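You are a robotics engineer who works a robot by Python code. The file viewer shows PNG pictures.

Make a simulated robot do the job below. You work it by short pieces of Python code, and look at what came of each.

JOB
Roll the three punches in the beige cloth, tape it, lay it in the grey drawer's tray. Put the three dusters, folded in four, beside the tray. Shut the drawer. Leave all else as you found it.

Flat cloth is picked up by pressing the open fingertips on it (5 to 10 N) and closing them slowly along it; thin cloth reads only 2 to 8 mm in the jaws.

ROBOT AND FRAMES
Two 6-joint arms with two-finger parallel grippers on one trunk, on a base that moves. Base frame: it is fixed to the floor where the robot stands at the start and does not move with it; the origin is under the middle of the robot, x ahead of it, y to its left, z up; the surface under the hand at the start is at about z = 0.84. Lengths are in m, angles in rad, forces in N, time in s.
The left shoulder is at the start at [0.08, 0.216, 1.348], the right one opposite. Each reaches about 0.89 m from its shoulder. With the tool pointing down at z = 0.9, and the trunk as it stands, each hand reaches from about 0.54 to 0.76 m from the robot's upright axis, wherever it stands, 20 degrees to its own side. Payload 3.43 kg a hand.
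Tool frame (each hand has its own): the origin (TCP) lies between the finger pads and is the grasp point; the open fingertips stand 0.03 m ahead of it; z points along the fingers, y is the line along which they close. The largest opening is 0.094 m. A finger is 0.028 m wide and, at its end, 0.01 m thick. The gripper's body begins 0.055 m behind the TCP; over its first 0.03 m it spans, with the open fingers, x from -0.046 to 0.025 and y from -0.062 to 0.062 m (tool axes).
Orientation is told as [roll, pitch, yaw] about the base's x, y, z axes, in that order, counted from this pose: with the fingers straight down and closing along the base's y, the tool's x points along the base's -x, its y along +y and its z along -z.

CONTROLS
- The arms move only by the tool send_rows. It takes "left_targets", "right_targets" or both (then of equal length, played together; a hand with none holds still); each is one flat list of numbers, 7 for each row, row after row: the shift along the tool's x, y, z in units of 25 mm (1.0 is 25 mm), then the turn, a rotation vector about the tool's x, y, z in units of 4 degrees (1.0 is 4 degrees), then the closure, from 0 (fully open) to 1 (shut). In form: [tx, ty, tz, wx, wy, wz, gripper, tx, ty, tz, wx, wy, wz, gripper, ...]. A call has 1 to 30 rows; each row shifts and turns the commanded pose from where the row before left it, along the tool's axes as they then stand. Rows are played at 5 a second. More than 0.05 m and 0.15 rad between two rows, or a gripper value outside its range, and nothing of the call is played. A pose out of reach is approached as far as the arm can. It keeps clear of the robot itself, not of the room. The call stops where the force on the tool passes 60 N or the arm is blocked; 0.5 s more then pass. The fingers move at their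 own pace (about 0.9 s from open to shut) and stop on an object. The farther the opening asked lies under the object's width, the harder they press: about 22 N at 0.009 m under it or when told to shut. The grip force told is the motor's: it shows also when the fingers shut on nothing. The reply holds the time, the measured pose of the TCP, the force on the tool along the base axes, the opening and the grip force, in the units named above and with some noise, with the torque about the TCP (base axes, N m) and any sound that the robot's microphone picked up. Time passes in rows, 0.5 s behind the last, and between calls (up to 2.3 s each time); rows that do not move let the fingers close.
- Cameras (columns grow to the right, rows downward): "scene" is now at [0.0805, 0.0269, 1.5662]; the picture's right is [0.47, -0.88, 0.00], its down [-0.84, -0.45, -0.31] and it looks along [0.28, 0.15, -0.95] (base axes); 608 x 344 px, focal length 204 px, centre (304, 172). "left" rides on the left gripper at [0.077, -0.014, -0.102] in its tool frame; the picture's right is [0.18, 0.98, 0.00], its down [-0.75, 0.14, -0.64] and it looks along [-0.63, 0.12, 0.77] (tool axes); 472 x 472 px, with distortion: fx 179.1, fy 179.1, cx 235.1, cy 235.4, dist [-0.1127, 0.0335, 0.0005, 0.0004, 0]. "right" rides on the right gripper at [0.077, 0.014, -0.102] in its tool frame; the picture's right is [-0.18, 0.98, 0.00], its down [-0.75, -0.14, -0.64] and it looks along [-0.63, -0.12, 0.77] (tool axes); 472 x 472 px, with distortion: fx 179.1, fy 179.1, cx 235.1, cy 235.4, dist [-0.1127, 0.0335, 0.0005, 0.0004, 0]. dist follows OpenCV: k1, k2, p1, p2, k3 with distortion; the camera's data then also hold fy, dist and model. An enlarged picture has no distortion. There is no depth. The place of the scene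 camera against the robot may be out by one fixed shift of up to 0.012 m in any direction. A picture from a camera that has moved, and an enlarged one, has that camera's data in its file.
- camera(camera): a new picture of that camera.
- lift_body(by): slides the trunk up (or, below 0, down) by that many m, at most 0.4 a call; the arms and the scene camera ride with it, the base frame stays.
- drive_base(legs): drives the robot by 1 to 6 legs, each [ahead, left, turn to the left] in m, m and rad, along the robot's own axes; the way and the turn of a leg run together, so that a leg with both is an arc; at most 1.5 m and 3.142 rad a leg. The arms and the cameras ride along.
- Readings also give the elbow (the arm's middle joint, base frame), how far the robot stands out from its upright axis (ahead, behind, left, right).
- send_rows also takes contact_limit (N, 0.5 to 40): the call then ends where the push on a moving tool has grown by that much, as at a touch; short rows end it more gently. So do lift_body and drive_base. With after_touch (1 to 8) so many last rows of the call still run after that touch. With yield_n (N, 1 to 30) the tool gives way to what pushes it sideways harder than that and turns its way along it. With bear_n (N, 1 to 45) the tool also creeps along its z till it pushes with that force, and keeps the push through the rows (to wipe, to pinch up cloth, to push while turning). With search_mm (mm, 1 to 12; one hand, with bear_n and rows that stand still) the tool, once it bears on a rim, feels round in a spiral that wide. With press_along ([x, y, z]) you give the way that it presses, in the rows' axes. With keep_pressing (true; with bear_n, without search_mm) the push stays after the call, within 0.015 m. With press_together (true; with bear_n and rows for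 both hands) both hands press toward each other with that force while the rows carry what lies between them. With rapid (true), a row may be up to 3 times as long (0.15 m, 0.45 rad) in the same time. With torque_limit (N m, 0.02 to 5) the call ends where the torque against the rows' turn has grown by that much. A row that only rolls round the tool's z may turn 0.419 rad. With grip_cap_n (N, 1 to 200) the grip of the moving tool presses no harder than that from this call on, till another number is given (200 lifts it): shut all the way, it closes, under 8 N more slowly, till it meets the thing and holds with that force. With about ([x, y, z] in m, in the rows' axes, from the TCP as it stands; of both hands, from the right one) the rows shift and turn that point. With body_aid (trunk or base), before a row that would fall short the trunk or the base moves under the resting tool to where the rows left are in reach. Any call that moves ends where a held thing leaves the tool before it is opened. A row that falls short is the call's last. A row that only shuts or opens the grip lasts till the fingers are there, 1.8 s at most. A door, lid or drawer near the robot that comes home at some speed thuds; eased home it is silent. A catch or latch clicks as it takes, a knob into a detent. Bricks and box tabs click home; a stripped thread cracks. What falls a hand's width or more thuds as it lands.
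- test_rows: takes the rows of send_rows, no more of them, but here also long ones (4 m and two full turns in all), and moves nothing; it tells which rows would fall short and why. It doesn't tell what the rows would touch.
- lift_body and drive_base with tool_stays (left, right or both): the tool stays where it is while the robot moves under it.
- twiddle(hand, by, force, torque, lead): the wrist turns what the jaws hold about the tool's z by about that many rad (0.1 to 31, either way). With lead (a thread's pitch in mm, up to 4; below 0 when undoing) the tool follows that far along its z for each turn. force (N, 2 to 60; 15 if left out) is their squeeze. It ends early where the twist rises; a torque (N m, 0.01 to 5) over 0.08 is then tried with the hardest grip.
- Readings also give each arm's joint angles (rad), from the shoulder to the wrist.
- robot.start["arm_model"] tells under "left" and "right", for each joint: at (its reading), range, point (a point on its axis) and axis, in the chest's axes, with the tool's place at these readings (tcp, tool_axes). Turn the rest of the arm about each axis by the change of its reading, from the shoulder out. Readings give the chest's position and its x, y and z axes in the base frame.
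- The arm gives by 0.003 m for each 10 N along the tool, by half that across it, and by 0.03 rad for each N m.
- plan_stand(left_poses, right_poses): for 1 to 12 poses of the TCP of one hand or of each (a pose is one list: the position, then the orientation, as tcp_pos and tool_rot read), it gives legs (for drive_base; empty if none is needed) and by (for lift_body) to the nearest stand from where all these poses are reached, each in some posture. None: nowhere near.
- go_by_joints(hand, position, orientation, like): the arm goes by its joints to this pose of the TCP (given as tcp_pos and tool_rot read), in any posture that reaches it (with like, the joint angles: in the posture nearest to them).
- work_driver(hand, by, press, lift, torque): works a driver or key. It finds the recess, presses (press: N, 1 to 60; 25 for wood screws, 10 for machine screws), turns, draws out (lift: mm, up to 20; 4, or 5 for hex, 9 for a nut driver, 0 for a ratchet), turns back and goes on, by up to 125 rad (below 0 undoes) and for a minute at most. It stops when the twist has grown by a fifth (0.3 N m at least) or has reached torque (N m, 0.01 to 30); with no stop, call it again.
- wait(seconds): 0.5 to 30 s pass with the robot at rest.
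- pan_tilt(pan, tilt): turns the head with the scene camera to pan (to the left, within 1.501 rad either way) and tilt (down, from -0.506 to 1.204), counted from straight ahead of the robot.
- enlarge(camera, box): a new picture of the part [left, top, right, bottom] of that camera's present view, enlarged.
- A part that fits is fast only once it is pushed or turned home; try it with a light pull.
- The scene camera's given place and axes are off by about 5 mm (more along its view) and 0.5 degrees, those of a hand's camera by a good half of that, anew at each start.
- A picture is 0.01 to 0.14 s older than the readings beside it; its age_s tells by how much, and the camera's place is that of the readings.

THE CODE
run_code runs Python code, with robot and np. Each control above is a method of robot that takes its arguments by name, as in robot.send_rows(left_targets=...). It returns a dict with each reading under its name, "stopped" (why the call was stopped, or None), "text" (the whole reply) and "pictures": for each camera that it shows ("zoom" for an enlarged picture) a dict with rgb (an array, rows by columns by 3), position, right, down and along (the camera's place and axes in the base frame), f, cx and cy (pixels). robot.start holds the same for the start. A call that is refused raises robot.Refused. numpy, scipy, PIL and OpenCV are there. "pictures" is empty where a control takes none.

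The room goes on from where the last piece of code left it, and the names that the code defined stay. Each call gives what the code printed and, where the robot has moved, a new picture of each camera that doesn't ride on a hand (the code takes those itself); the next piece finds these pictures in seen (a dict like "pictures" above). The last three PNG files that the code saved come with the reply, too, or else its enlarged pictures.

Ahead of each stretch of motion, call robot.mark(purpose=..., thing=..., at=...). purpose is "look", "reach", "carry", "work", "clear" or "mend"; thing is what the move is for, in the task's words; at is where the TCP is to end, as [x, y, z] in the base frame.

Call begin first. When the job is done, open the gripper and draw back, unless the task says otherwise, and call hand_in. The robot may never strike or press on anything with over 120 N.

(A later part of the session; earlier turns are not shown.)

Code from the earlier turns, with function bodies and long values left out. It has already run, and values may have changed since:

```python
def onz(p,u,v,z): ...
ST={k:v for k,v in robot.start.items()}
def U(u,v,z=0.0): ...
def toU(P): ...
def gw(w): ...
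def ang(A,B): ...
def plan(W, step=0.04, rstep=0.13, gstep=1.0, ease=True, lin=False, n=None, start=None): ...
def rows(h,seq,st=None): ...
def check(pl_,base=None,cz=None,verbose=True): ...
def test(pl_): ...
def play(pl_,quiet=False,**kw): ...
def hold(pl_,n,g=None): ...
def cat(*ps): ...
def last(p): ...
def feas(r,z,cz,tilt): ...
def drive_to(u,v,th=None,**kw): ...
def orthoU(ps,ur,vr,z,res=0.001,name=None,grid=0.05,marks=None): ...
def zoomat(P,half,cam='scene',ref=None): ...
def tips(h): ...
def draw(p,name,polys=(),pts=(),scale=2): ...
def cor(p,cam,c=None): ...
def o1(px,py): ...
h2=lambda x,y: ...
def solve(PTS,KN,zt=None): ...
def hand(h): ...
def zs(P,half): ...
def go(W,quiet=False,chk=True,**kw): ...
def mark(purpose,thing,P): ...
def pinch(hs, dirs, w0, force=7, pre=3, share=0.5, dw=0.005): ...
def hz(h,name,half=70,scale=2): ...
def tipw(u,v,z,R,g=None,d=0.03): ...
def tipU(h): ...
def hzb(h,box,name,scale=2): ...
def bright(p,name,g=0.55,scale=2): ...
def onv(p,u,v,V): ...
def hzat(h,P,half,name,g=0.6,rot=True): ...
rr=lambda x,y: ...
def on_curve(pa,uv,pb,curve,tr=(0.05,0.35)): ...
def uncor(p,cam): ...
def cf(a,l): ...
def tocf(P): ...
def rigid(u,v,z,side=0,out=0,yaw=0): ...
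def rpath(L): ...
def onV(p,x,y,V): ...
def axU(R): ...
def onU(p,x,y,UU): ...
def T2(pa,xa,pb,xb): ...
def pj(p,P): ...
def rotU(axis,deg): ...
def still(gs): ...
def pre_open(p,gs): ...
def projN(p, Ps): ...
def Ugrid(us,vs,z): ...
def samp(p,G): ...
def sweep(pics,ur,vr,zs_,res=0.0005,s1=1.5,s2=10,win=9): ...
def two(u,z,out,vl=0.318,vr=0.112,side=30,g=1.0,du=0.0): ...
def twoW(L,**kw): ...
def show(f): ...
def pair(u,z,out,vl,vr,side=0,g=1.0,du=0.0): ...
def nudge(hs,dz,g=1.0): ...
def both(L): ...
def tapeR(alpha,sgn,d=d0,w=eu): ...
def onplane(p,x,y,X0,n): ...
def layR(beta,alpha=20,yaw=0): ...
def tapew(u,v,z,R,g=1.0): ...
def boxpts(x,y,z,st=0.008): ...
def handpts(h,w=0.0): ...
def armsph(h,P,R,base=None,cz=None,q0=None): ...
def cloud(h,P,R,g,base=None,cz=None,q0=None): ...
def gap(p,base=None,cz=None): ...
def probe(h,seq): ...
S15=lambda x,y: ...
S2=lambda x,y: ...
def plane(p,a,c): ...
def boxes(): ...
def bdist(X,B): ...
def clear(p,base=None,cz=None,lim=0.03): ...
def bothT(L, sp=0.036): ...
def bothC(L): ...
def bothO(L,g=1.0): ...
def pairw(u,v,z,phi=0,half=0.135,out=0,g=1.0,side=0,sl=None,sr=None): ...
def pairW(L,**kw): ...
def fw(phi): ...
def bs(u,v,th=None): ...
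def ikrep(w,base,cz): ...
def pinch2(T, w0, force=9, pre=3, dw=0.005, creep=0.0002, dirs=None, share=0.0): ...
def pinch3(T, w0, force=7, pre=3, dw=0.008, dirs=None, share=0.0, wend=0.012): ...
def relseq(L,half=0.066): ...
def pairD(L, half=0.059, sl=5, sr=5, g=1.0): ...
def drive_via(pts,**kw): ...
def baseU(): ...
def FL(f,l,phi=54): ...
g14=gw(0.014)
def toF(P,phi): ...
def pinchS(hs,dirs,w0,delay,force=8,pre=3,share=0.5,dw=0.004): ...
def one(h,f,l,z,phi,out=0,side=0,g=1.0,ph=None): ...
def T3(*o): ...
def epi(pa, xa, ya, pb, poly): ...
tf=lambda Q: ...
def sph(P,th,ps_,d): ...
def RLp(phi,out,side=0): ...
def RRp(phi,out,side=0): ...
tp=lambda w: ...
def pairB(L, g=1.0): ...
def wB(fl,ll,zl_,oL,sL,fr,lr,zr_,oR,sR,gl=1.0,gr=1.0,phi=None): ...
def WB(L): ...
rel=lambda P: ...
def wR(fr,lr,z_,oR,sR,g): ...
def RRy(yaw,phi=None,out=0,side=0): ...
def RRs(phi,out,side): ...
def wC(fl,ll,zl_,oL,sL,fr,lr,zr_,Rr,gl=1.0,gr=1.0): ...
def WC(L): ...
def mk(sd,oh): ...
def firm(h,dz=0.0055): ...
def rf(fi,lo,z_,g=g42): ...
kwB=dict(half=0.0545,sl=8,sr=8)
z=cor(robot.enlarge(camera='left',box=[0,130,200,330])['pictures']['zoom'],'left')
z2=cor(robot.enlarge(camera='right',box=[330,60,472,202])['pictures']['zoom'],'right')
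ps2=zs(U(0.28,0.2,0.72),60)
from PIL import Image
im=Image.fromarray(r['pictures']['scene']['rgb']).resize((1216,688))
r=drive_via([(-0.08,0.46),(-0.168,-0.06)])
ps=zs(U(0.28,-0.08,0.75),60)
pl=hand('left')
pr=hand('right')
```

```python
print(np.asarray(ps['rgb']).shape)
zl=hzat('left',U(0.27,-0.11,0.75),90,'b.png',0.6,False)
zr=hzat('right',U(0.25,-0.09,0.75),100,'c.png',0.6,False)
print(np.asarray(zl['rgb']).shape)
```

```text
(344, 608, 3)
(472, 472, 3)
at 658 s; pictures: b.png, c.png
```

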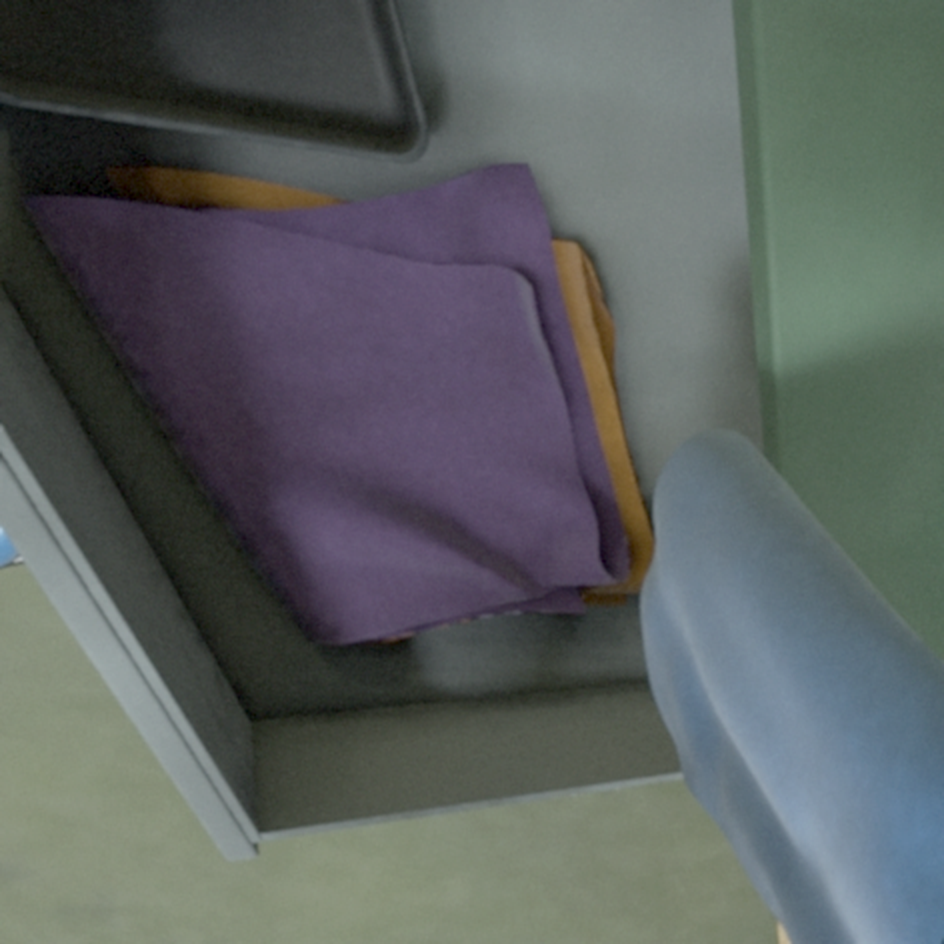

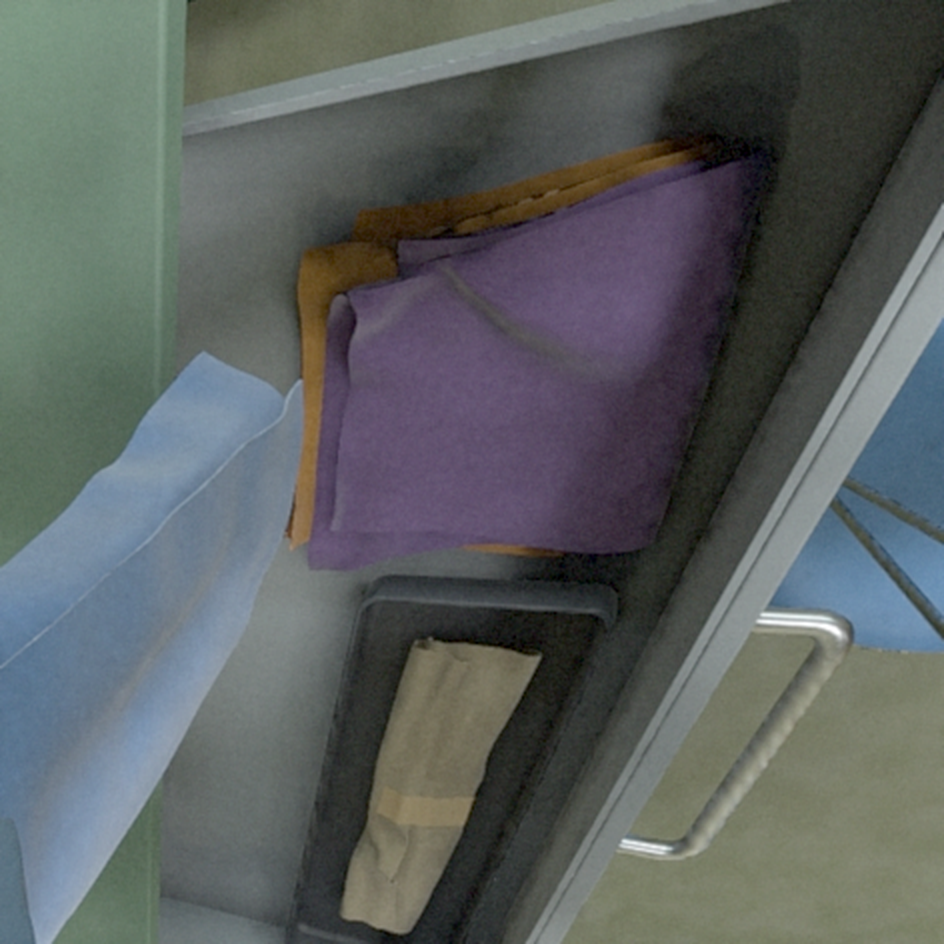

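```python
pts={
'purple far-left stick':[(ps,*S15(347,243)),(zl,*h2(528,165)),(zr,*h2(309,569))],
'purple top far-left':[(ps,*S15(394,252)),(zl,*h2(520,270)),(zr,*h2(333,528))],
'purple near-left':[(zl,*h2(28,197)),(zr,*h2(652,549))],
'purple near-right':[(ps,*S15(620,444)),(zl,*h2(325,643)),(zr,*h2(765,155))],
'purple far-right':[(ps,*S15(567,226)),(zl,*h2(626,578)),(zr,*h2(335,295))],
'orange far-left':[(ps,*S15(377,223)),(zl,*h2(575,241)),(zr,*h2(292,548))],
'tray FR':[(ps,*S15(343,284)),(zl,*h2(420,150)),(zr,*h2(368,598))],
'front right top outer':[(ps,*S15(742,491)),(zl,*h2(257,855))],
}
for k,o in pts.items(): print(k,*T3(*o))
for k,px in {'front inner top':(500,484),'front outer':(500,513),'table edge':(500,97)}.items():
    print(k,toU(onz(ps,*S15(*px),0.84 if 'table' in k else 0.80)).round(3))
print('bar',toU(onz(zr,*h2(840,635),0.74)).round(3),toU(onz(zr,*h2(700,845),0.74)).round(3))
print('strip near layer right corner',*T3((ps,*S15(592,135)),(zr,*h2(301,381))))
print('strip far layer right corner',*T3((ps,*S15(606,118)),(zr,*h2(204,352))))
print('strip left',*T3((ps,*S15(408,122)),(zl,*h2(715,430))))
zz=zs(U(0.31,-0.11,0.9),30); bright(zz,'a.png',0.7,1.5)
```

```text
purple far-left stick [ 0.322 -0.017  0.691] [0.001 0.003 0.003]
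purple top far-left [ 0.31  -0.048  0.704] [0.001 0.002 0.002]
purple near-left [ 0.163 -0.043  0.705] [0.005 0.005]
purple near-right [ 0.186 -0.19   0.704] [0.003 0.007 0.005]
purple far-right [ 0.326 -0.162  0.717] [0.003 0.003 0.002]
orange far-left [ 0.331 -0.036  0.705] [0.002 0.004 0.003]
tray FR [ 0.282 -0.015  0.72 ] [0.001 0.003 0.003]
front right top outer [ 0.139 -0.251  0.774] [0.001 0.001]
front inner top [ 0.137 -0.109  0.8  ]
front outer [ 0.121 -0.109  0.8  ]
table edge [ 0.358 -0.114  0.84 ]
bar [ 0.083 -0.023  0.74 ] [0.078 0.104 0.74 ]
strip near layer right corner [ 0.306 -0.166  0.882] [0.007 0.007]
strip far layer right corner [ 0.341 -0.175  0.851] [0.003 0.003]
strip left [ 0.341 -0.06   0.847] [0.003 0.003]
at 658 s; pictures: a.png
```

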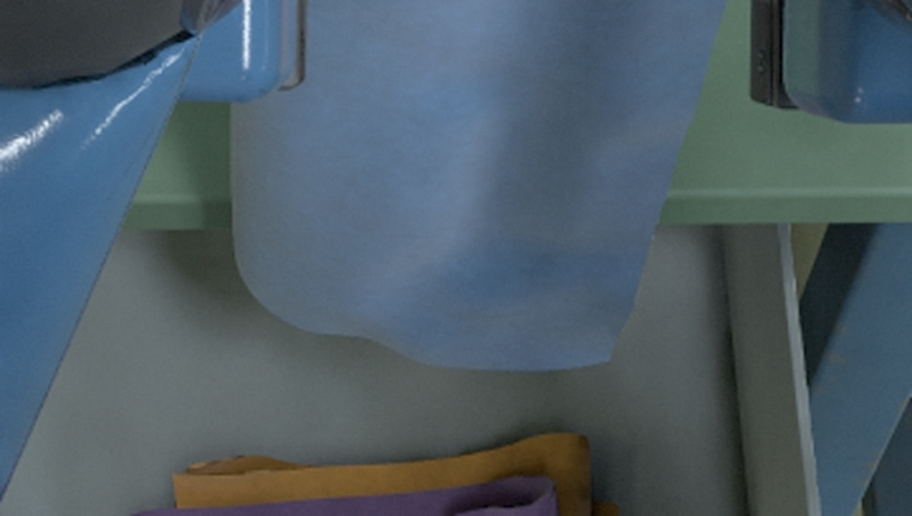

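```python
OPEN=0.26
VC=-0.112
L=[(0.305,VC,1.055,0,25,0,0),(0.322,VC,1.01,0,19,0,0),(0.336,VC,0.988,0,15,0,0)]
p=plan(pairD(L,**kwB),step=0.025)
clear(p); gap(p); t=test(p); print(t['text'][:300])
if 'every row' in t['text']:
    mark('carry','blue duster',p['left'][-1][0])
    r=play(p)
    print(tipU('left'),tipU('right'))
    ps=zs(U(0.30,-0.11,0.74),40); bright(ps,'a.png',0.7,1.5)
    zl=hzat('left',U(0.30,-0.11,0.74),80,'b.png',0.6,False)
    zr=hzat('right',U(0.30,-0.11,0.74),80,'c.png',0.6,False)
```

```text
near: {}
gap hand-hand 0.046 hand-arm 0.068 arm-arm 0.073 | lowest L 0.984 R 0.984 rows [0 0 0 6 6]
every row is in reach
every row is in reach
t=660.2 stop=None base=[-0.1623, -0.0812, 0.132] chestz=1.4623
 left: p=[0.3328, -0.0108, 1.0166] rot=[0.267, -0.131, -1.473] F=[2.7, 1.7, -0.7] w=0.0036 g=21.6 q=[-0.468, 0.192, 0.0, 1.812, 0.002, -1.705, -1.114]
 right: p=[0.3493, -0.1259, 1.0159] rot=[-0.269, -0.134, 1.744] F=[-0.7, -0.1, -0.8] w=0.0032 g=21.6 q=[-0.197, 0.099, 0.0, 1.927, 0.089, -1.738, -1.372]
  | left joints allow a turn about the tool's z of: [1.745, -4.014]
  | right joints allow a turn about the tool's z of: [4.363, -1.571]
  | stops so far: 1
[ 0.336 -0.06   0.988] [ 0.337 -0.168  0.987]
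at 661 s; pictures: scene, a.png, b.png, c.png
```

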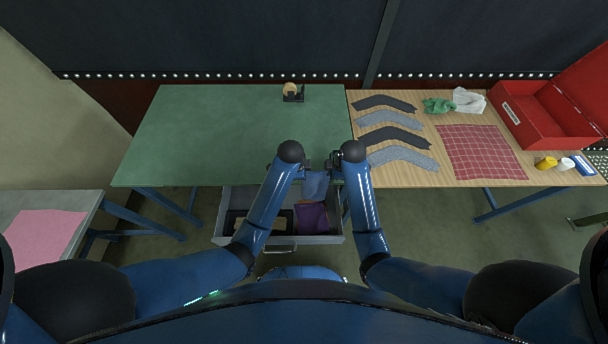

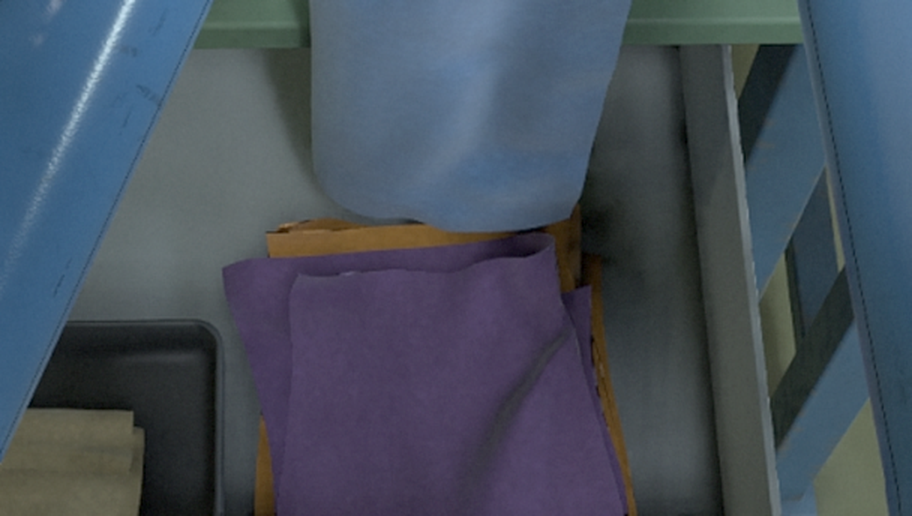

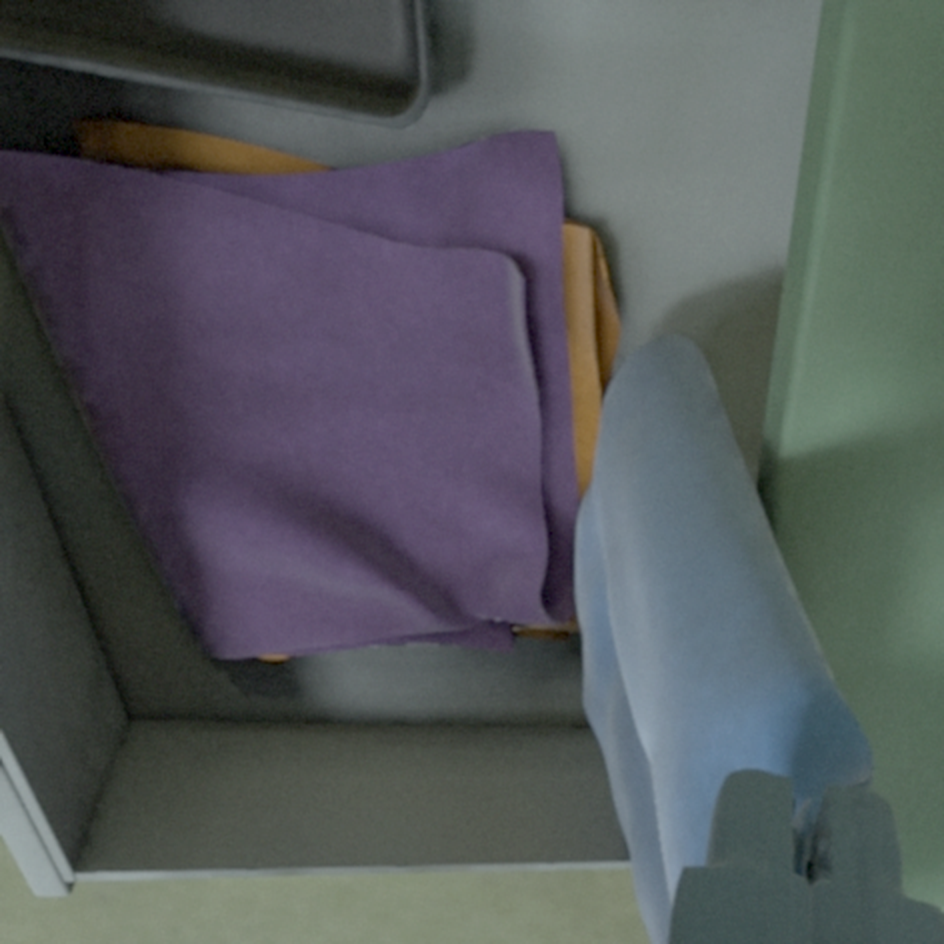

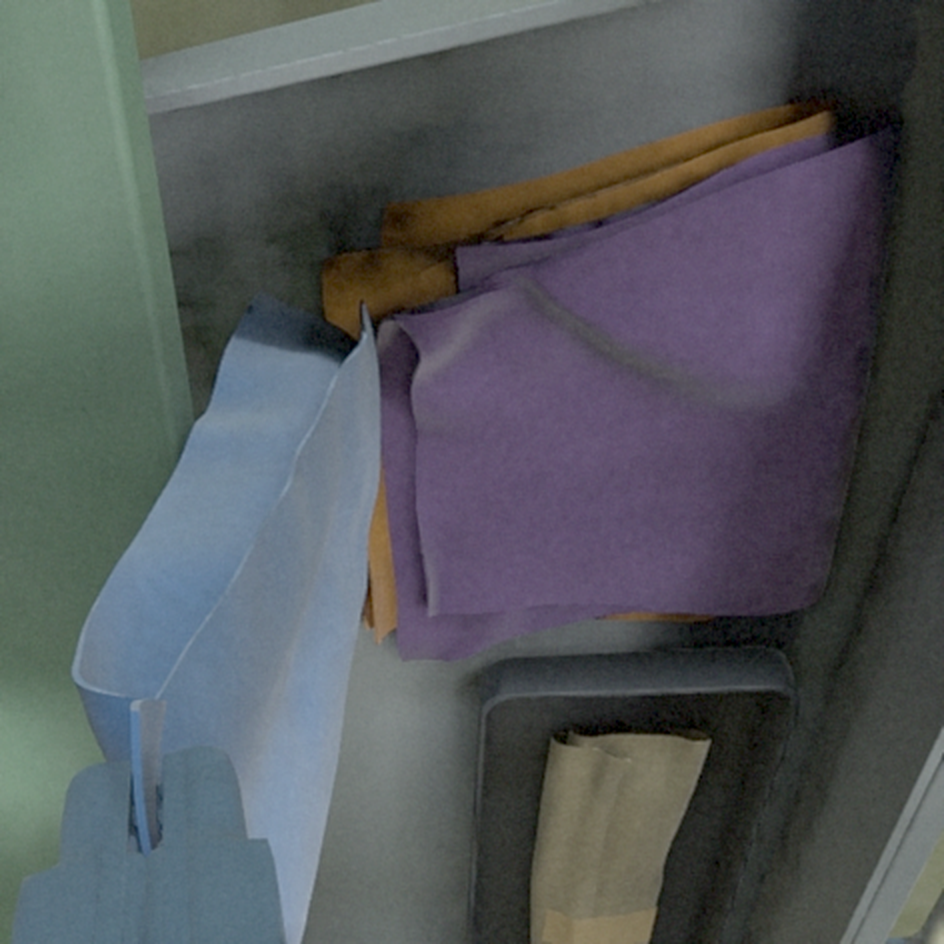

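```python
print('near layer right corner',*T3((ps,*S15(581,205)),(zr,*h2(362,301))))
print('near layer right corner b',*T3((ps,*S15(574,216)),(zr,*h2(362,301))))
for z in (0.72,0.73,0.74): print(z,'near',toU(onz(zr,*h2(362,301),z)).round(3),'far',toU(onz(zr,*h2(259,294),z)).round(3),'left',toU(onz(zl,*h2(675,336),z)).round(3),'scene',toU(onz(ps,*S15(574,216),z)).round(3),toU(onz(ps,*S15(470,231),z)).round(3),toU(onz(ps,*S15(322,190),z)).round(3))
print('left',*T3((ps,*S15(318,182)),(zl,*h2(675,336))))
print('purple top FL',*T3((ps,*S15(296,277)),(zl,*h2(510,256)),(zr,*h2(430,615))))
print('purple top FR',*T3((ps,*S15(549,236)),(zl,*h2(572,620)),(zr,*h2(385,322))))
print('orange FR',*T3((ps,*S15(600,257)),(zr,*h2(388,205))))
zz=zs(U(0.345,-0.12,0.73),22); bright(zz,'a.png',0.7,1.5)
```

```text
near layer right corner [ 0.329 -0.174  0.741] [0. 0.]
near layer right corner b [ 0.33  -0.172  0.729] [0.001 0.001]
0.72 near [ 0.332 -0.169  0.72 ] far [ 0.366 -0.175  0.72 ] left [ 0.361 -0.058  0.72 ] scene [ 0.333 -0.174  0.72 ] [ 0.326 -0.127  0.72 ] [ 0.346 -0.062  0.72 ]
0.73 near [ 0.331 -0.171  0.73 ] far [ 0.364 -0.177  0.73 ] left [ 0.359 -0.056  0.73 ] scene [ 0.329 -0.172  0.73 ] [ 0.322 -0.126  0.73 ] [ 0.341 -0.062  0.73 ]
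0.74 near [ 0.33  -0.174  0.74 ] far [ 0.362 -0.18   0.74 ] left [ 0.358 -0.053  0.74 ] scene [ 0.325 -0.171  0.74 ] [ 0.318 -0.126  0.74 ] [ 0.337 -0.062  0.74 ]
left [ 0.364 -0.062  0.691] [0.003 0.003]
purple top FL [ 0.309 -0.048  0.706] [0.002 0.002 0.001]
purple top FR [ 0.326 -0.162  0.716] [0.002 0.003 0.002]
orange FR [ 0.325 -0.188  0.69 ] [0. 0.]
at 661 s; pictures: a.png
```

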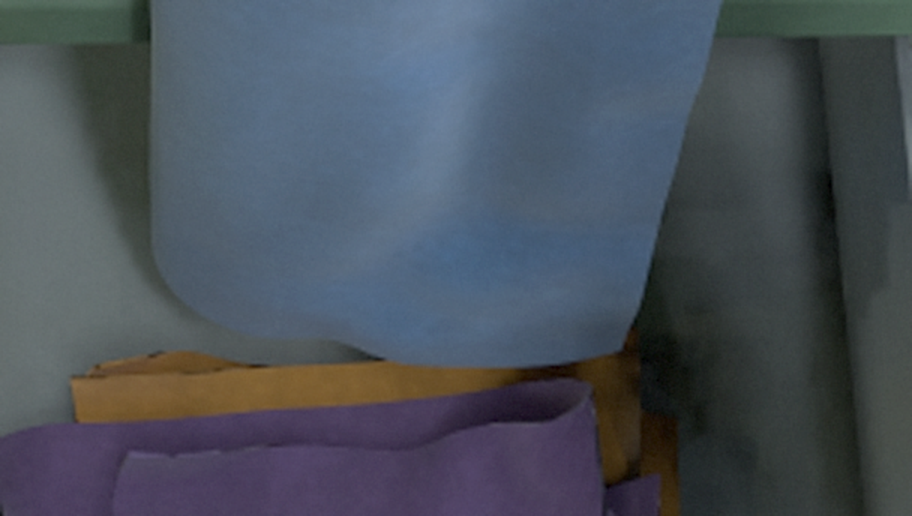

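```python
L=[(0.331,VC,0.976,0,15,0,0),(0.321,VC,0.964,0,15,0,0),(0.297,VC,0.950,0,14,0,0),(0.25,VC,0.921,0,13,0,0),(0.205,VC,0.887,0,12,0,0),(0.187,VC,0.866,0,10,0,0),(0.189,VC,0.850,0,8,0,0)]
p=plan(pairD(L,**kwB),step=0.014)
clear(p); gap(p); t=test(p); print(len(p['left']),t['text'][:300])
if 'every row' in t['text']:
    mark('work','blue duster',p['left'][-1][0])
    r=play(p)
    print(tipU('left'),tipU('right'))
    ps=zs(U(0.27,-0.11,0.72),40); bright(ps,'a.png',0.7,1.5)
    zl=hzat('left',U(0.26,-0.11,0.72),110,'b.png',0.6,False)
    zr=hzat('right',U(0.26,-0.11,0.72),110,'c.png',0.6,False)
```

```text
near: {}
gap hand-hand 0.047 hand-arm 0.069 arm-arm 0.074 | lowest L 0.847 R 0.847 rows [ 0  0  0 15 15]
every row is in reach
16 every row is in reach
t=664.6 stop=None base=[-0.1623, -0.0812, 0.132] chestz=1.4623
 left: p=[0.1896, -0.0283, 0.8792] rot=[0.141, -0.143, -1.457] F=[2.9, 1.2, -0.4] w=0.0036 g=21.8 q=[-0.637, -0.138, 0.0, 1.768, 0.033, -1.431, -0.939]
 right: p=[0.2047, -0.1442, 0.8803] rot=[-0.141, -0.136, 1.726] F=[-0.8, -0.5, 0.0] w=0.0032 g=21.7 q=[-0.293, -0.271, 0.0, 1.89, 0.094, -1.445, -1.3]
  | left joints allow a turn about the tool's z of: [1.92, -3.84]
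  | right joints allow a turn about the tool's z of: [4.189, -1.571]
  | stops so far: 1
[ 0.188 -0.058  0.85 ] [ 0.188 -0.166  0.851]
at 665 s; pictures: scene, a.png, b.png, c.png
```

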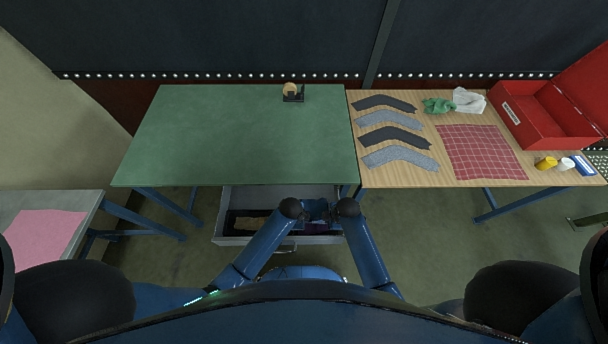

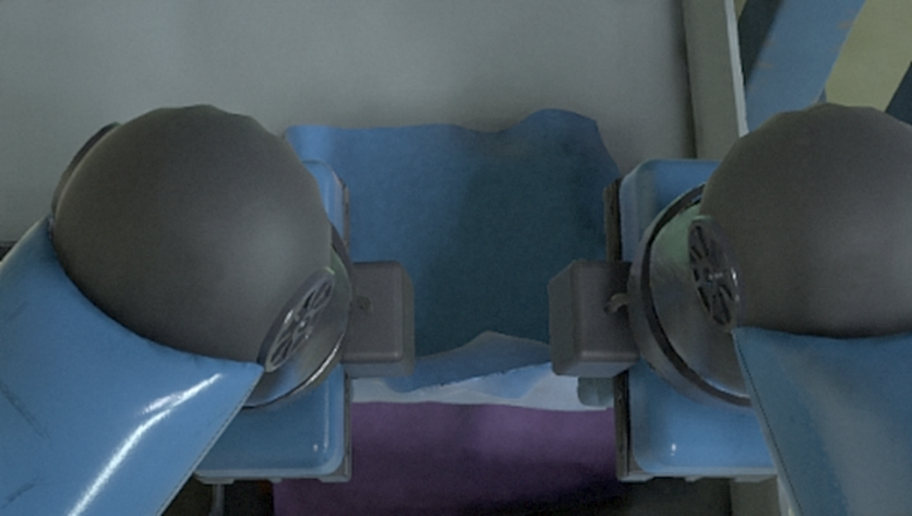

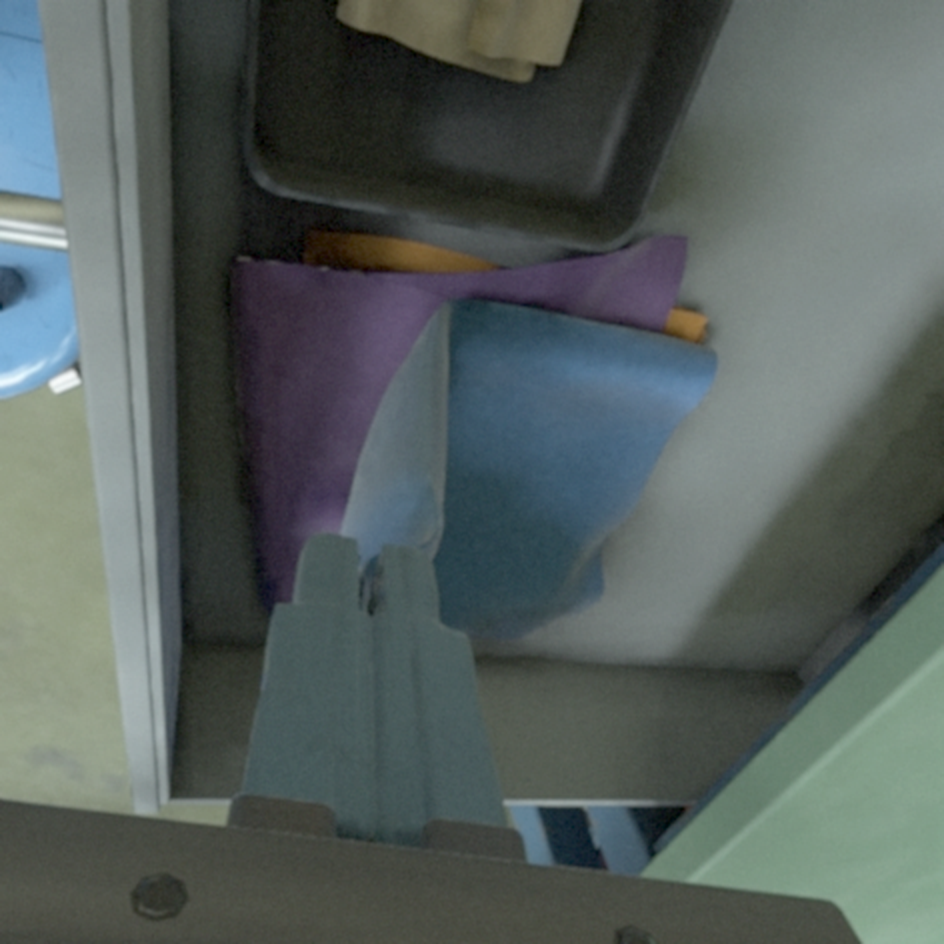

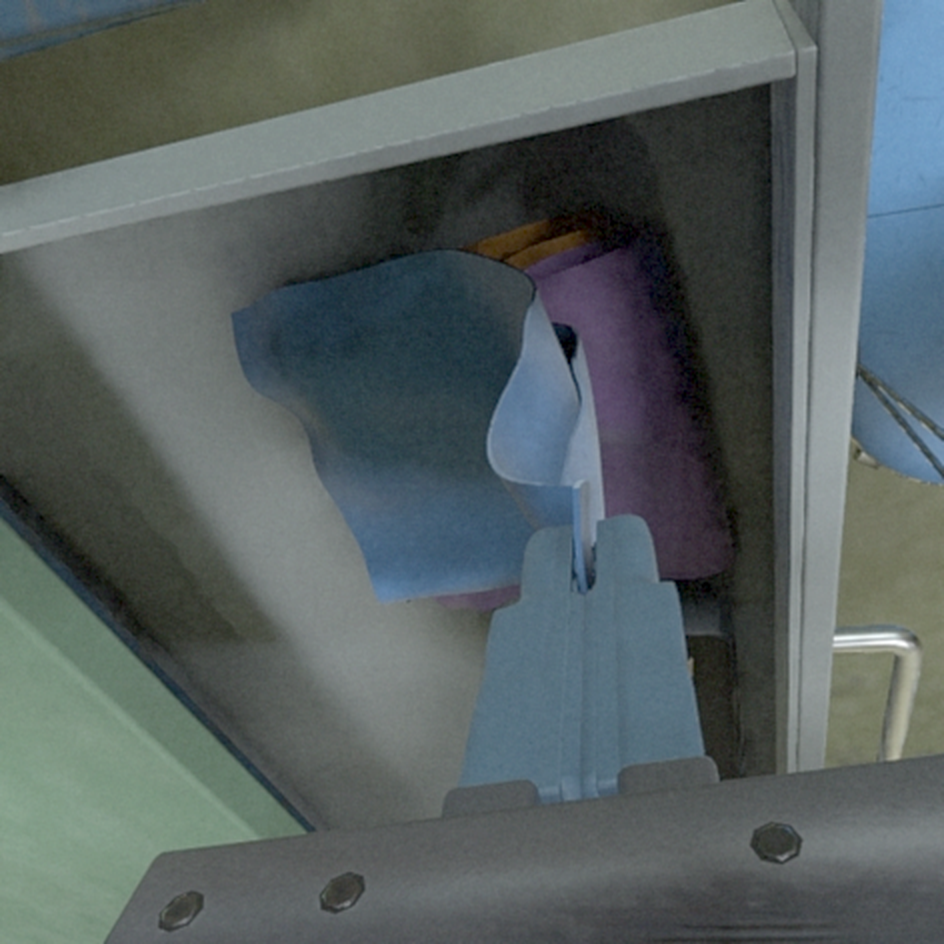

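```python
print('end left',*T3((ps,*S15(288,127)),(zl,*h2(716,355)),(zr,*h2(380,600))))
print('end right',*T3((ps,*S15(596,121)),(zr,*h2(232,315))))
for z in (0.70,0.71,0.72):
    print(z,'bend left',toU(onz(zl,*h2(452,302),z)).round(3),'right edge',[toU(onz(zr,*h2(*x),z)).round(3) for x in ((290,286),(430,251),(530,280),(560,325))], 'mid end',toU(onz(ps,*S15(430,125),z)).round(3))
zl2=hzat('right',U(0.22,-0.17,0.76),60,'c.png',0.5,False)
```

```text
end left [ 0.342 -0.046  0.708] [0.    0.001 0.001]
end right [ 0.348 -0.186  0.698] [0.001 0.001]
0.7 bend left [ 0.238 -0.045  0.7  ] right edge [array([ 0.317, -0.192,  0.7  ]), array([ 0.259, -0.195,  0.7  ]), array([ 0.226, -0.181,  0.7  ]), array([ 0.219, -0.165,  0.7  ])] mid end [ 0.346 -0.111  0.7  ]
0.71 bend left [ 0.235 -0.042  0.71 ] right edge [array([ 0.311, -0.195,  0.71 ]), array([ 0.255, -0.198,  0.71 ]), array([ 0.224, -0.184,  0.71 ]), array([ 0.217, -0.168,  0.71 ])] mid end [ 0.342 -0.11   0.71 ]
0.72 bend left [ 0.232 -0.039  0.72 ] right edge [array([ 0.305, -0.198,  0.72 ]), array([ 0.252, -0.2  ,  0.72 ]), array([ 0.221, -0.187,  0.72 ]), array([ 0.214, -0.172,  0.72 ])] mid end [ 0.338 -0.11   0.72 ]
at 665 s; pictures: c.png
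```

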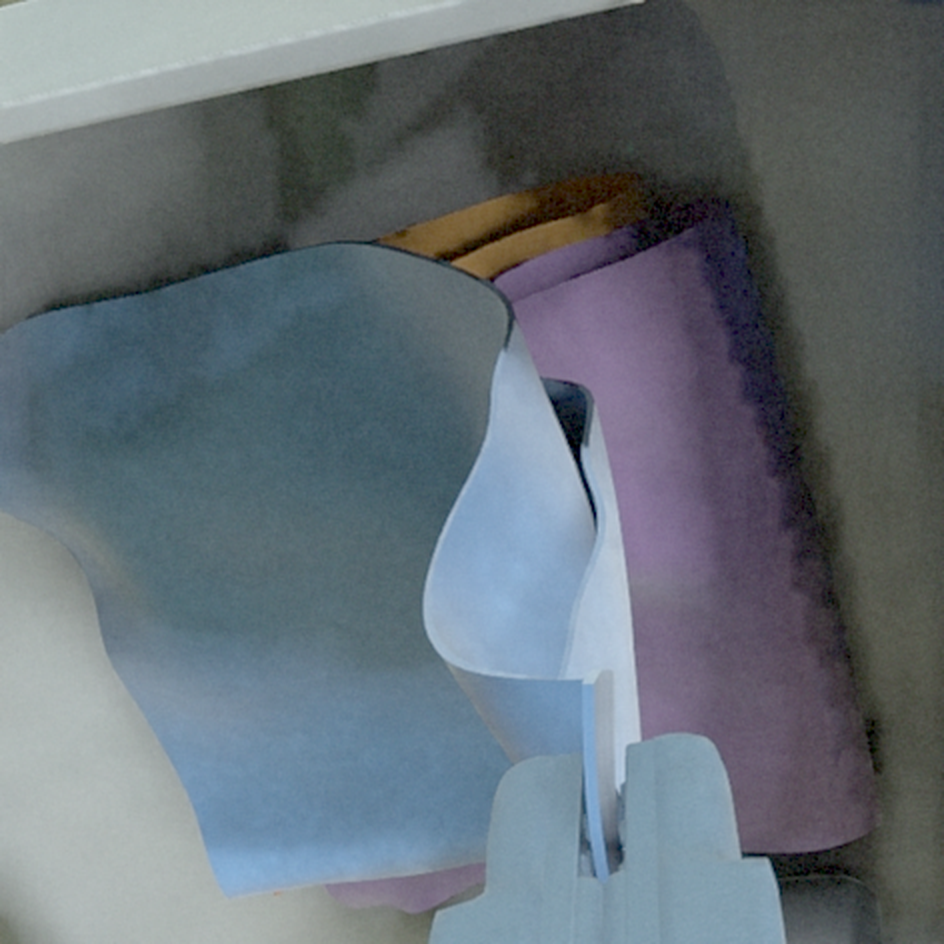

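```python
_b0=boxes
def boxes():
    b=_b0(); b['table']=((0.358,1.07),(-0.32,0.82),(0.81,0.84)); return b
L=[(0.199,VC,0.836,0,9,0,0),(0.228,VC,0.822,0,10,0,0),(0.258,VC,0.803,0,13,0,0),(0.279,VC,0.776,0,16,0,0),(0.286,VC,0.752,0,18,0,0),(0.285,VC,0.733,0,19,0,0)]
p=plan(pairD(L,**kwB),step=0.013)
c=clear(p); gap(p); t=test(p); print(len(p['left']),t['text'][:300])
# the release, checked ahead
Lr=[(0.302,VC,0.731,0,23,0,0),(0.323,VC,0.731,0,28,0,0),(0.327,VC,0.743,0,29,0,0),(0.305,VC,0.80,0,23,0,0),(0.285,VC,0.88,0,15,0,0),(0.29,VC,0.935,0,14,0,0,dict(half=0.075))]
p2=plan(pairD(Lr,g=g14,**kwB),step=0.015,start=last(p)); clear(p2); gap(p2)
```

```text
near: {('left', 'trayR'): (0.0261, 13), ('left', 'trayF'): (0.0276, 13), ('right', 'rwall'): (0.0266, 13)}
gap hand-hand 0.047 hand-arm 0.070 arm-arm 0.074 | lowest L 0.728 R 0.728 rows [ 0  0  4 13 13]
every row is in reach
14 every row is in reach
near: {('left', 'trayF'): (0.0256, 0), ('left', 'trayR'): (0.0247, 0), ('left', 'table'): (0.0171, 2), ('right', 'rwall'): (0.0243, 2), ('right', 'table'): (0.0171, 2)}
gap hand-hand 0.047 hand-arm 0.069 arm-arm 0.074 | lowest L 0.722 R 0.722 rows [11 11 11  1  1]
at 665 s; pictures: scene
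```

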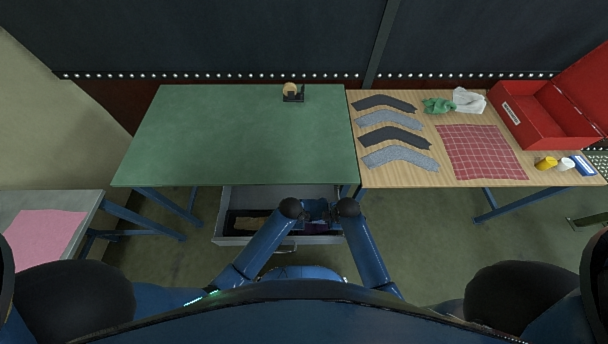

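```python
mark('work','blue duster',p['left'][-1][0])
r=play(p)
print(tipU('left'),tipU('right'))
ps=zs(U(0.27,-0.11,0.72),40); bright(ps,'a.png',0.7,1.5)
zl=hand('left'); bright(zl,'b.png',0.55,2)
zr=hand('right'); bright(zr,'c.png',0.55,2)
```

```text
t=668.2 stop=None base=[-0.1623, -0.0812, 0.132] chestz=1.4623
 left: p=[0.2811, -0.0157, 0.7612] rot=[0.335, -0.129, -1.478] F=[1.2, 3.0, 0.9] w=0.0036 g=22.1 q=[-0.548, 0.093, 0.0, 1.101, -0.075, -0.841, -0.997]
 right: p=[0.2966, -0.132, 0.7603] rot=[-0.328, -0.133, 1.747] F=[-2.3, -1.5, 0.4] w=0.0032 g=22.3 q=[-0.243, -0.028, 0.0, 1.239, 0.08, -0.866, -1.396]
  | left joints allow a turn about the tool's z of: [1.92, -4.014]
  | right joints allow a turn about the tool's z of: [4.363, -1.571]
  | stops so far: 1
[ 0.286 -0.057  0.733] [ 0.286 -0.167  0.732]
at 668 s; pictures: scene, a.png, b.png, c.png
```

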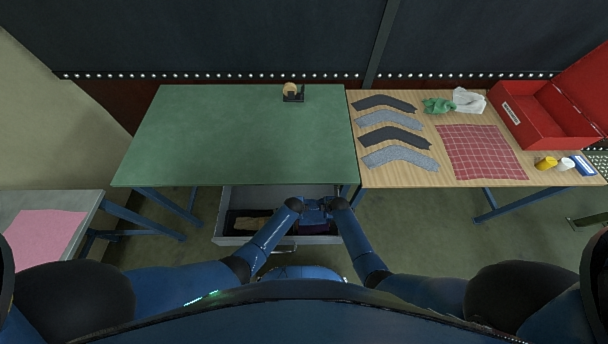

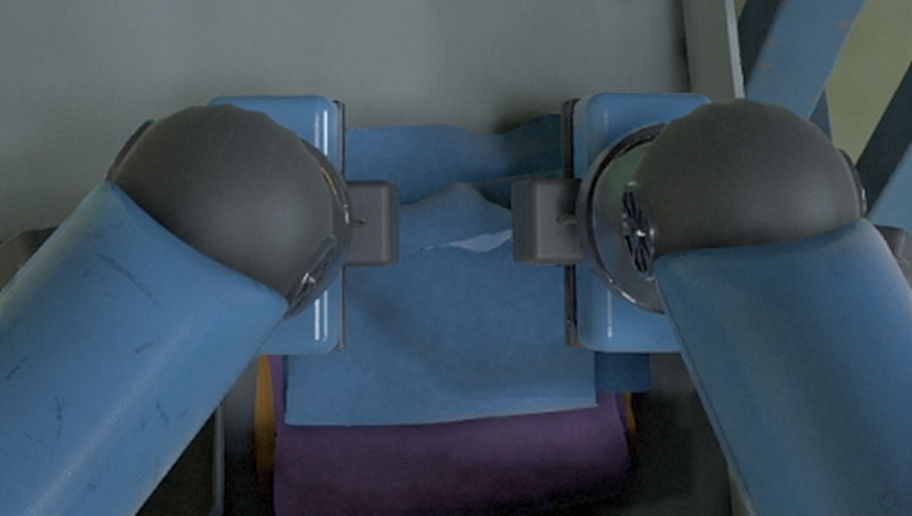

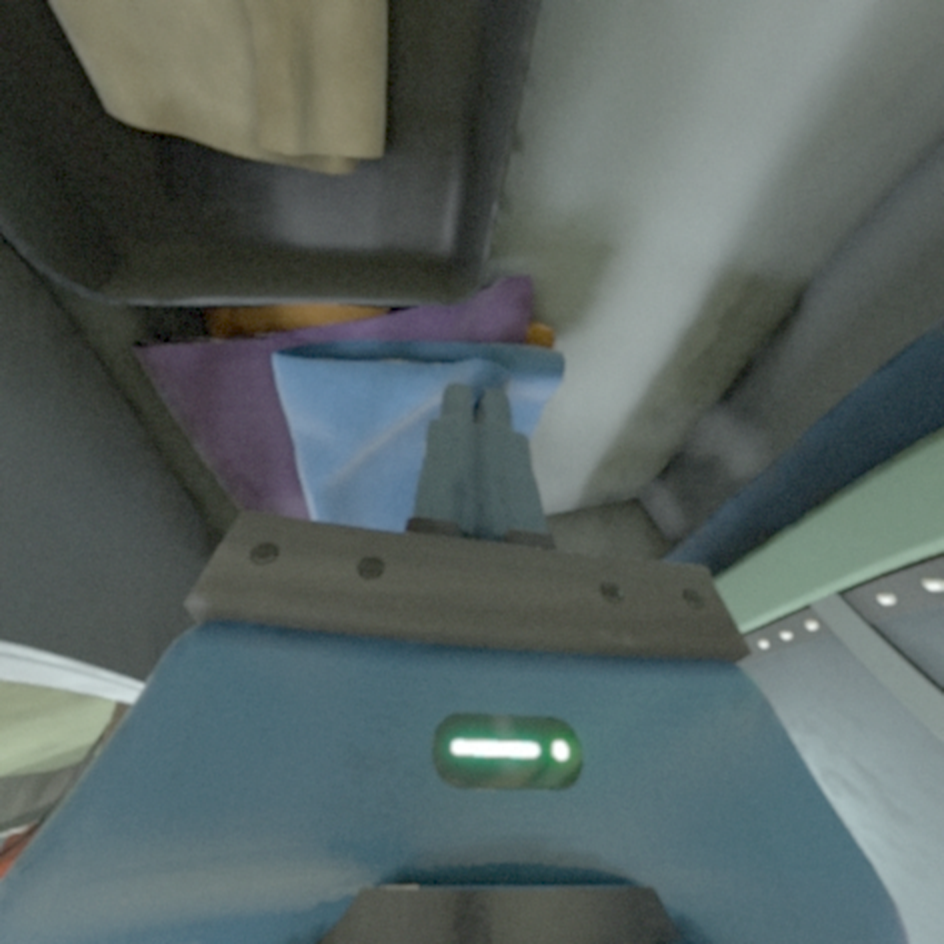

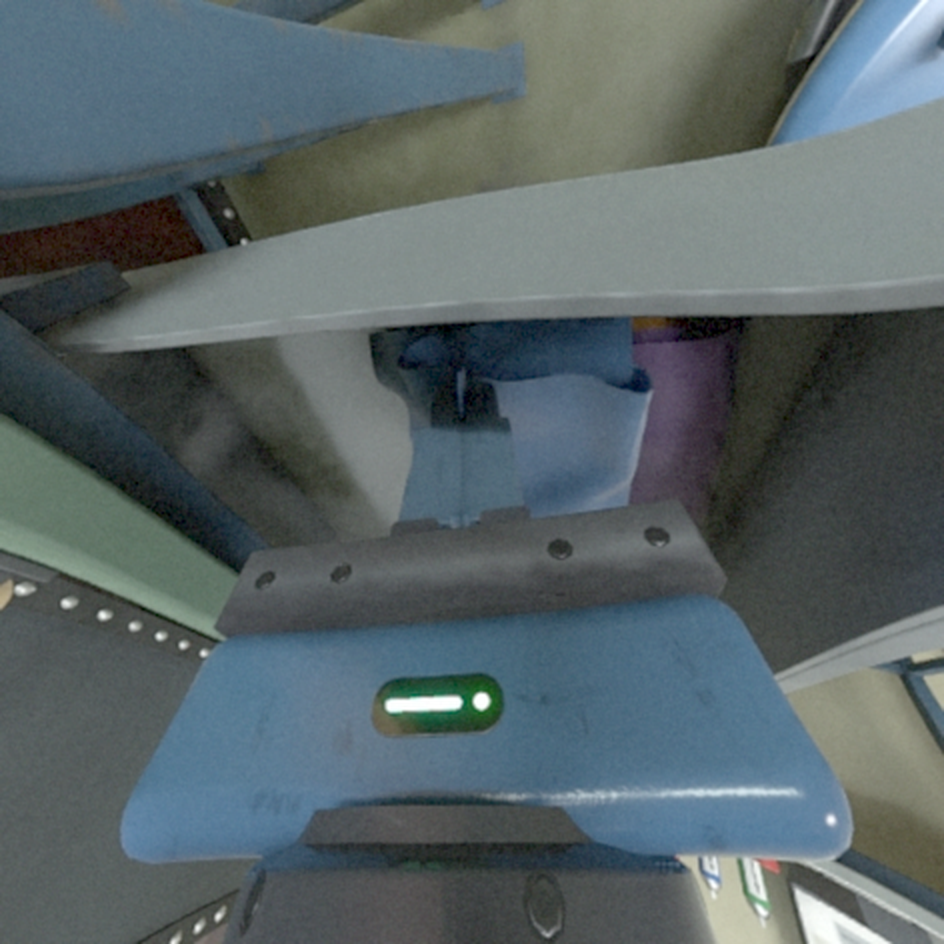

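```python
print('fold left',*T3((ps,*S15(287,424)),(zl,*h2(272,354))))
print('fold right outer',*T3((ps,*S15(596,407)),(zr,*h2(651,392))))
print('fold right inner',toU(onz(ps,*S15(650,391),0.705)).round(3))
print('end left',toU(onz(zl,*h2(563,358),0.708)).round(3))
z1=hzat('left',U(0.29,-0.05,0.715),60,'b.png',0.6,False)
z2=hzat('right',U(0.29,-0.18,0.715),50,'c.png',0.4,False)
```

```text
fold left [ 0.211 -0.047  0.699] [0. 0.]
fold right outer [ 0.212 -0.175  0.722] [0.001 0.001]
fold right inner [ 0.223 -0.201  0.705]
end left [ 0.339 -0.044  0.708]
at 668 s; pictures: b.png, c.png
```

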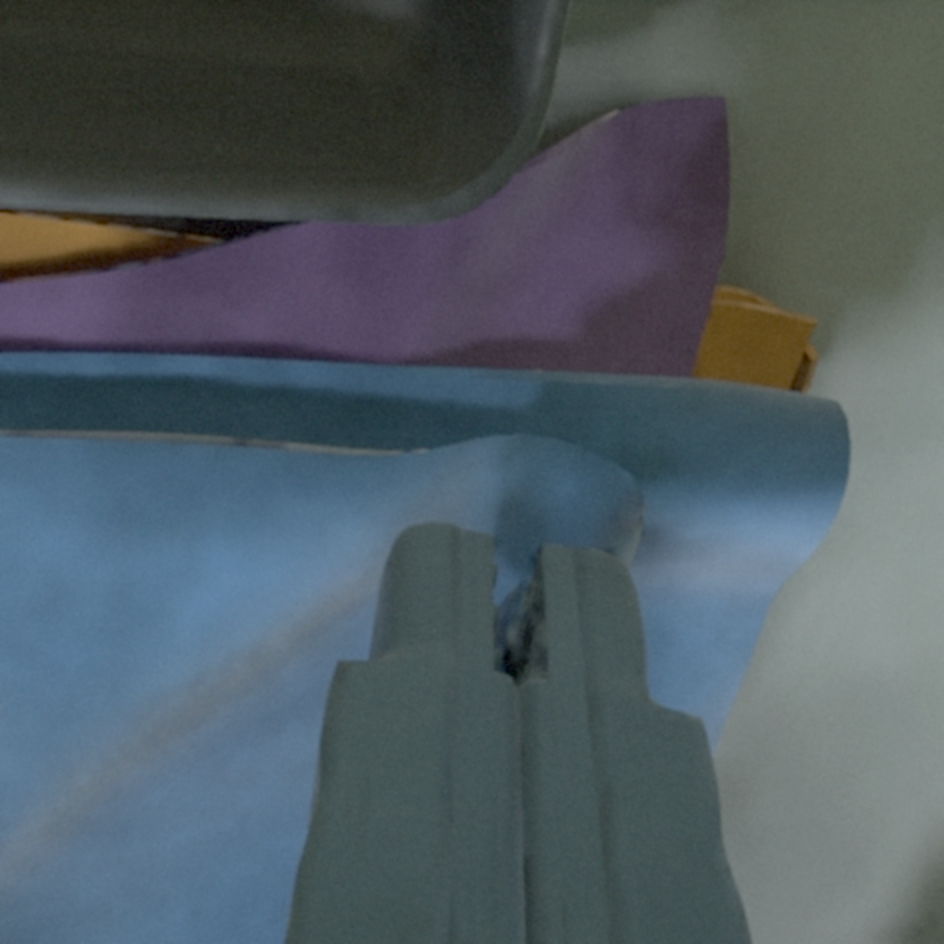

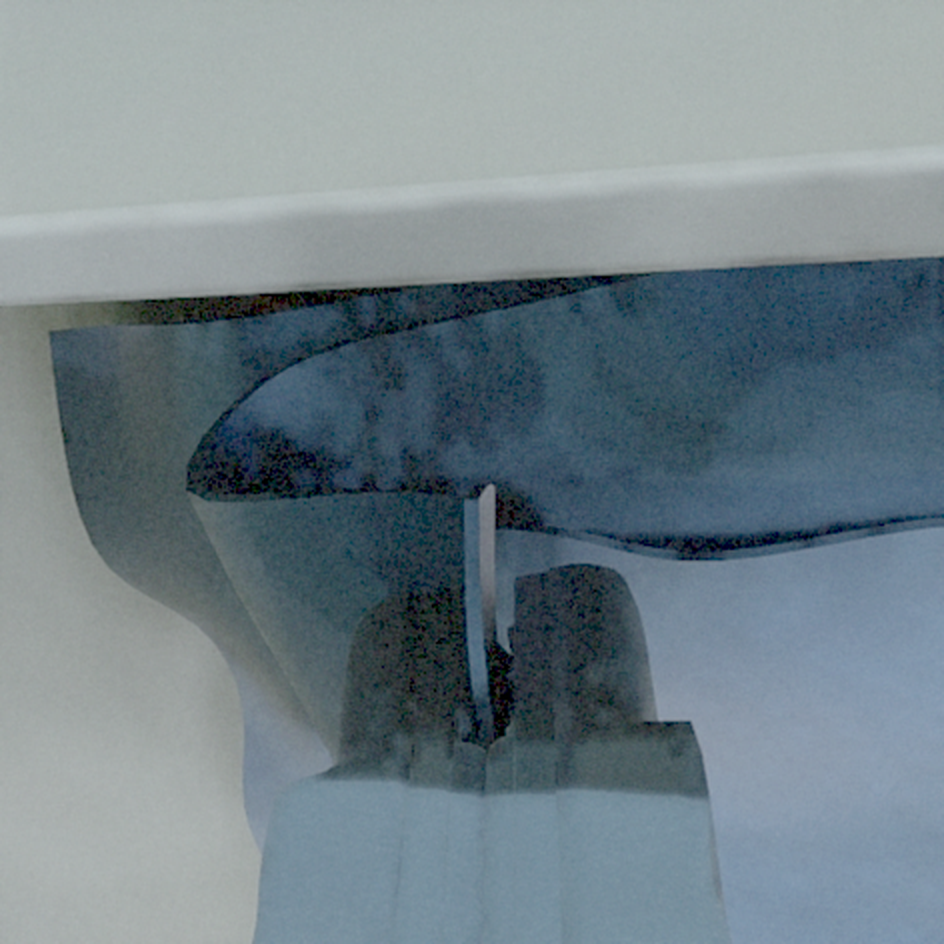

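```python
Lr=[(0.302,VC,0.731,0,23,0,0),(0.323,VC,0.732,0,28,0,0),(0.327,VC,0.744,0,29,0,0),(0.305,VC,0.80,0,23,0,0),(0.285,VC,0.87,0,15,0,0)]
p0=still({'left':g14,'right':g14})
p2=plan(pairD(Lr,g=g14,**kwB),step=0.016,start=last(p0)); clear(p2); gap(p2)
pp=cat(p0,p2); t=test(pp); print(t['text'][:200],len(pp['left']))
if 'every row' in t['text']:
    mark('clear','blue duster',p2['left'][-1][0])
    r=play(pp)
    ps=zs(U(0.27,-0.11,0.72),40); bright(ps,'a.png',0.7,1.5)
    zl=hzat('left',U(0.27,-0.11,0.72),90,'b.png',0.6,False)
    zr=hzat('right',U(0.27,-0.11,0.72),90,'c.png',0.6,False)
```

```text
near: {('left', 'trayF'): (0.0252, 0), ('left', 'trayR'): (0.0241, 0), ('left', 'table'): (0.0166, 2), ('right', 'rwall'): (0.0248, 2), ('right', 'table'): (0.0166, 2)}
gap hand-hand 0.047 hand-arm 0.069 arm-arm 0.074 | lowest L 0.722 R 0.722 rows [0 0 0 1 1]
every row is in reach
every row is in reach 14
t=671.9 stop=None base=[-0.1623, -0.0812, 0.132] chestz=1.4622
 left: p=[0.2817, -0.0146, 0.8992] rot=[0.264, -0.136, -1.471] F=[2.5, 1.2, -2.3] w=0.0136 g=0.1 q=[-0.522, 0.017, 0.0, 1.653, -0.009, -1.374, -1.058]
 right: p=[0.2971, -0.1319, 0.8986] rot=[-0.269, -0.136, 1.747] F=[-0.1, 0.7, -3.0] w=0.0144 g=0.0 q=[-0.232, -0.093, 0.0, 1.768, 0.08, -1.386, -1.372]
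  | left joints allow a turn about the tool's z of: [1.92, -4.014]
  | right joints allow a turn about the tool's z of: [4.363, -1.571]
  | stops so far: 1
at 672 s; pictures: scene, a.png, b.png, c.png
```

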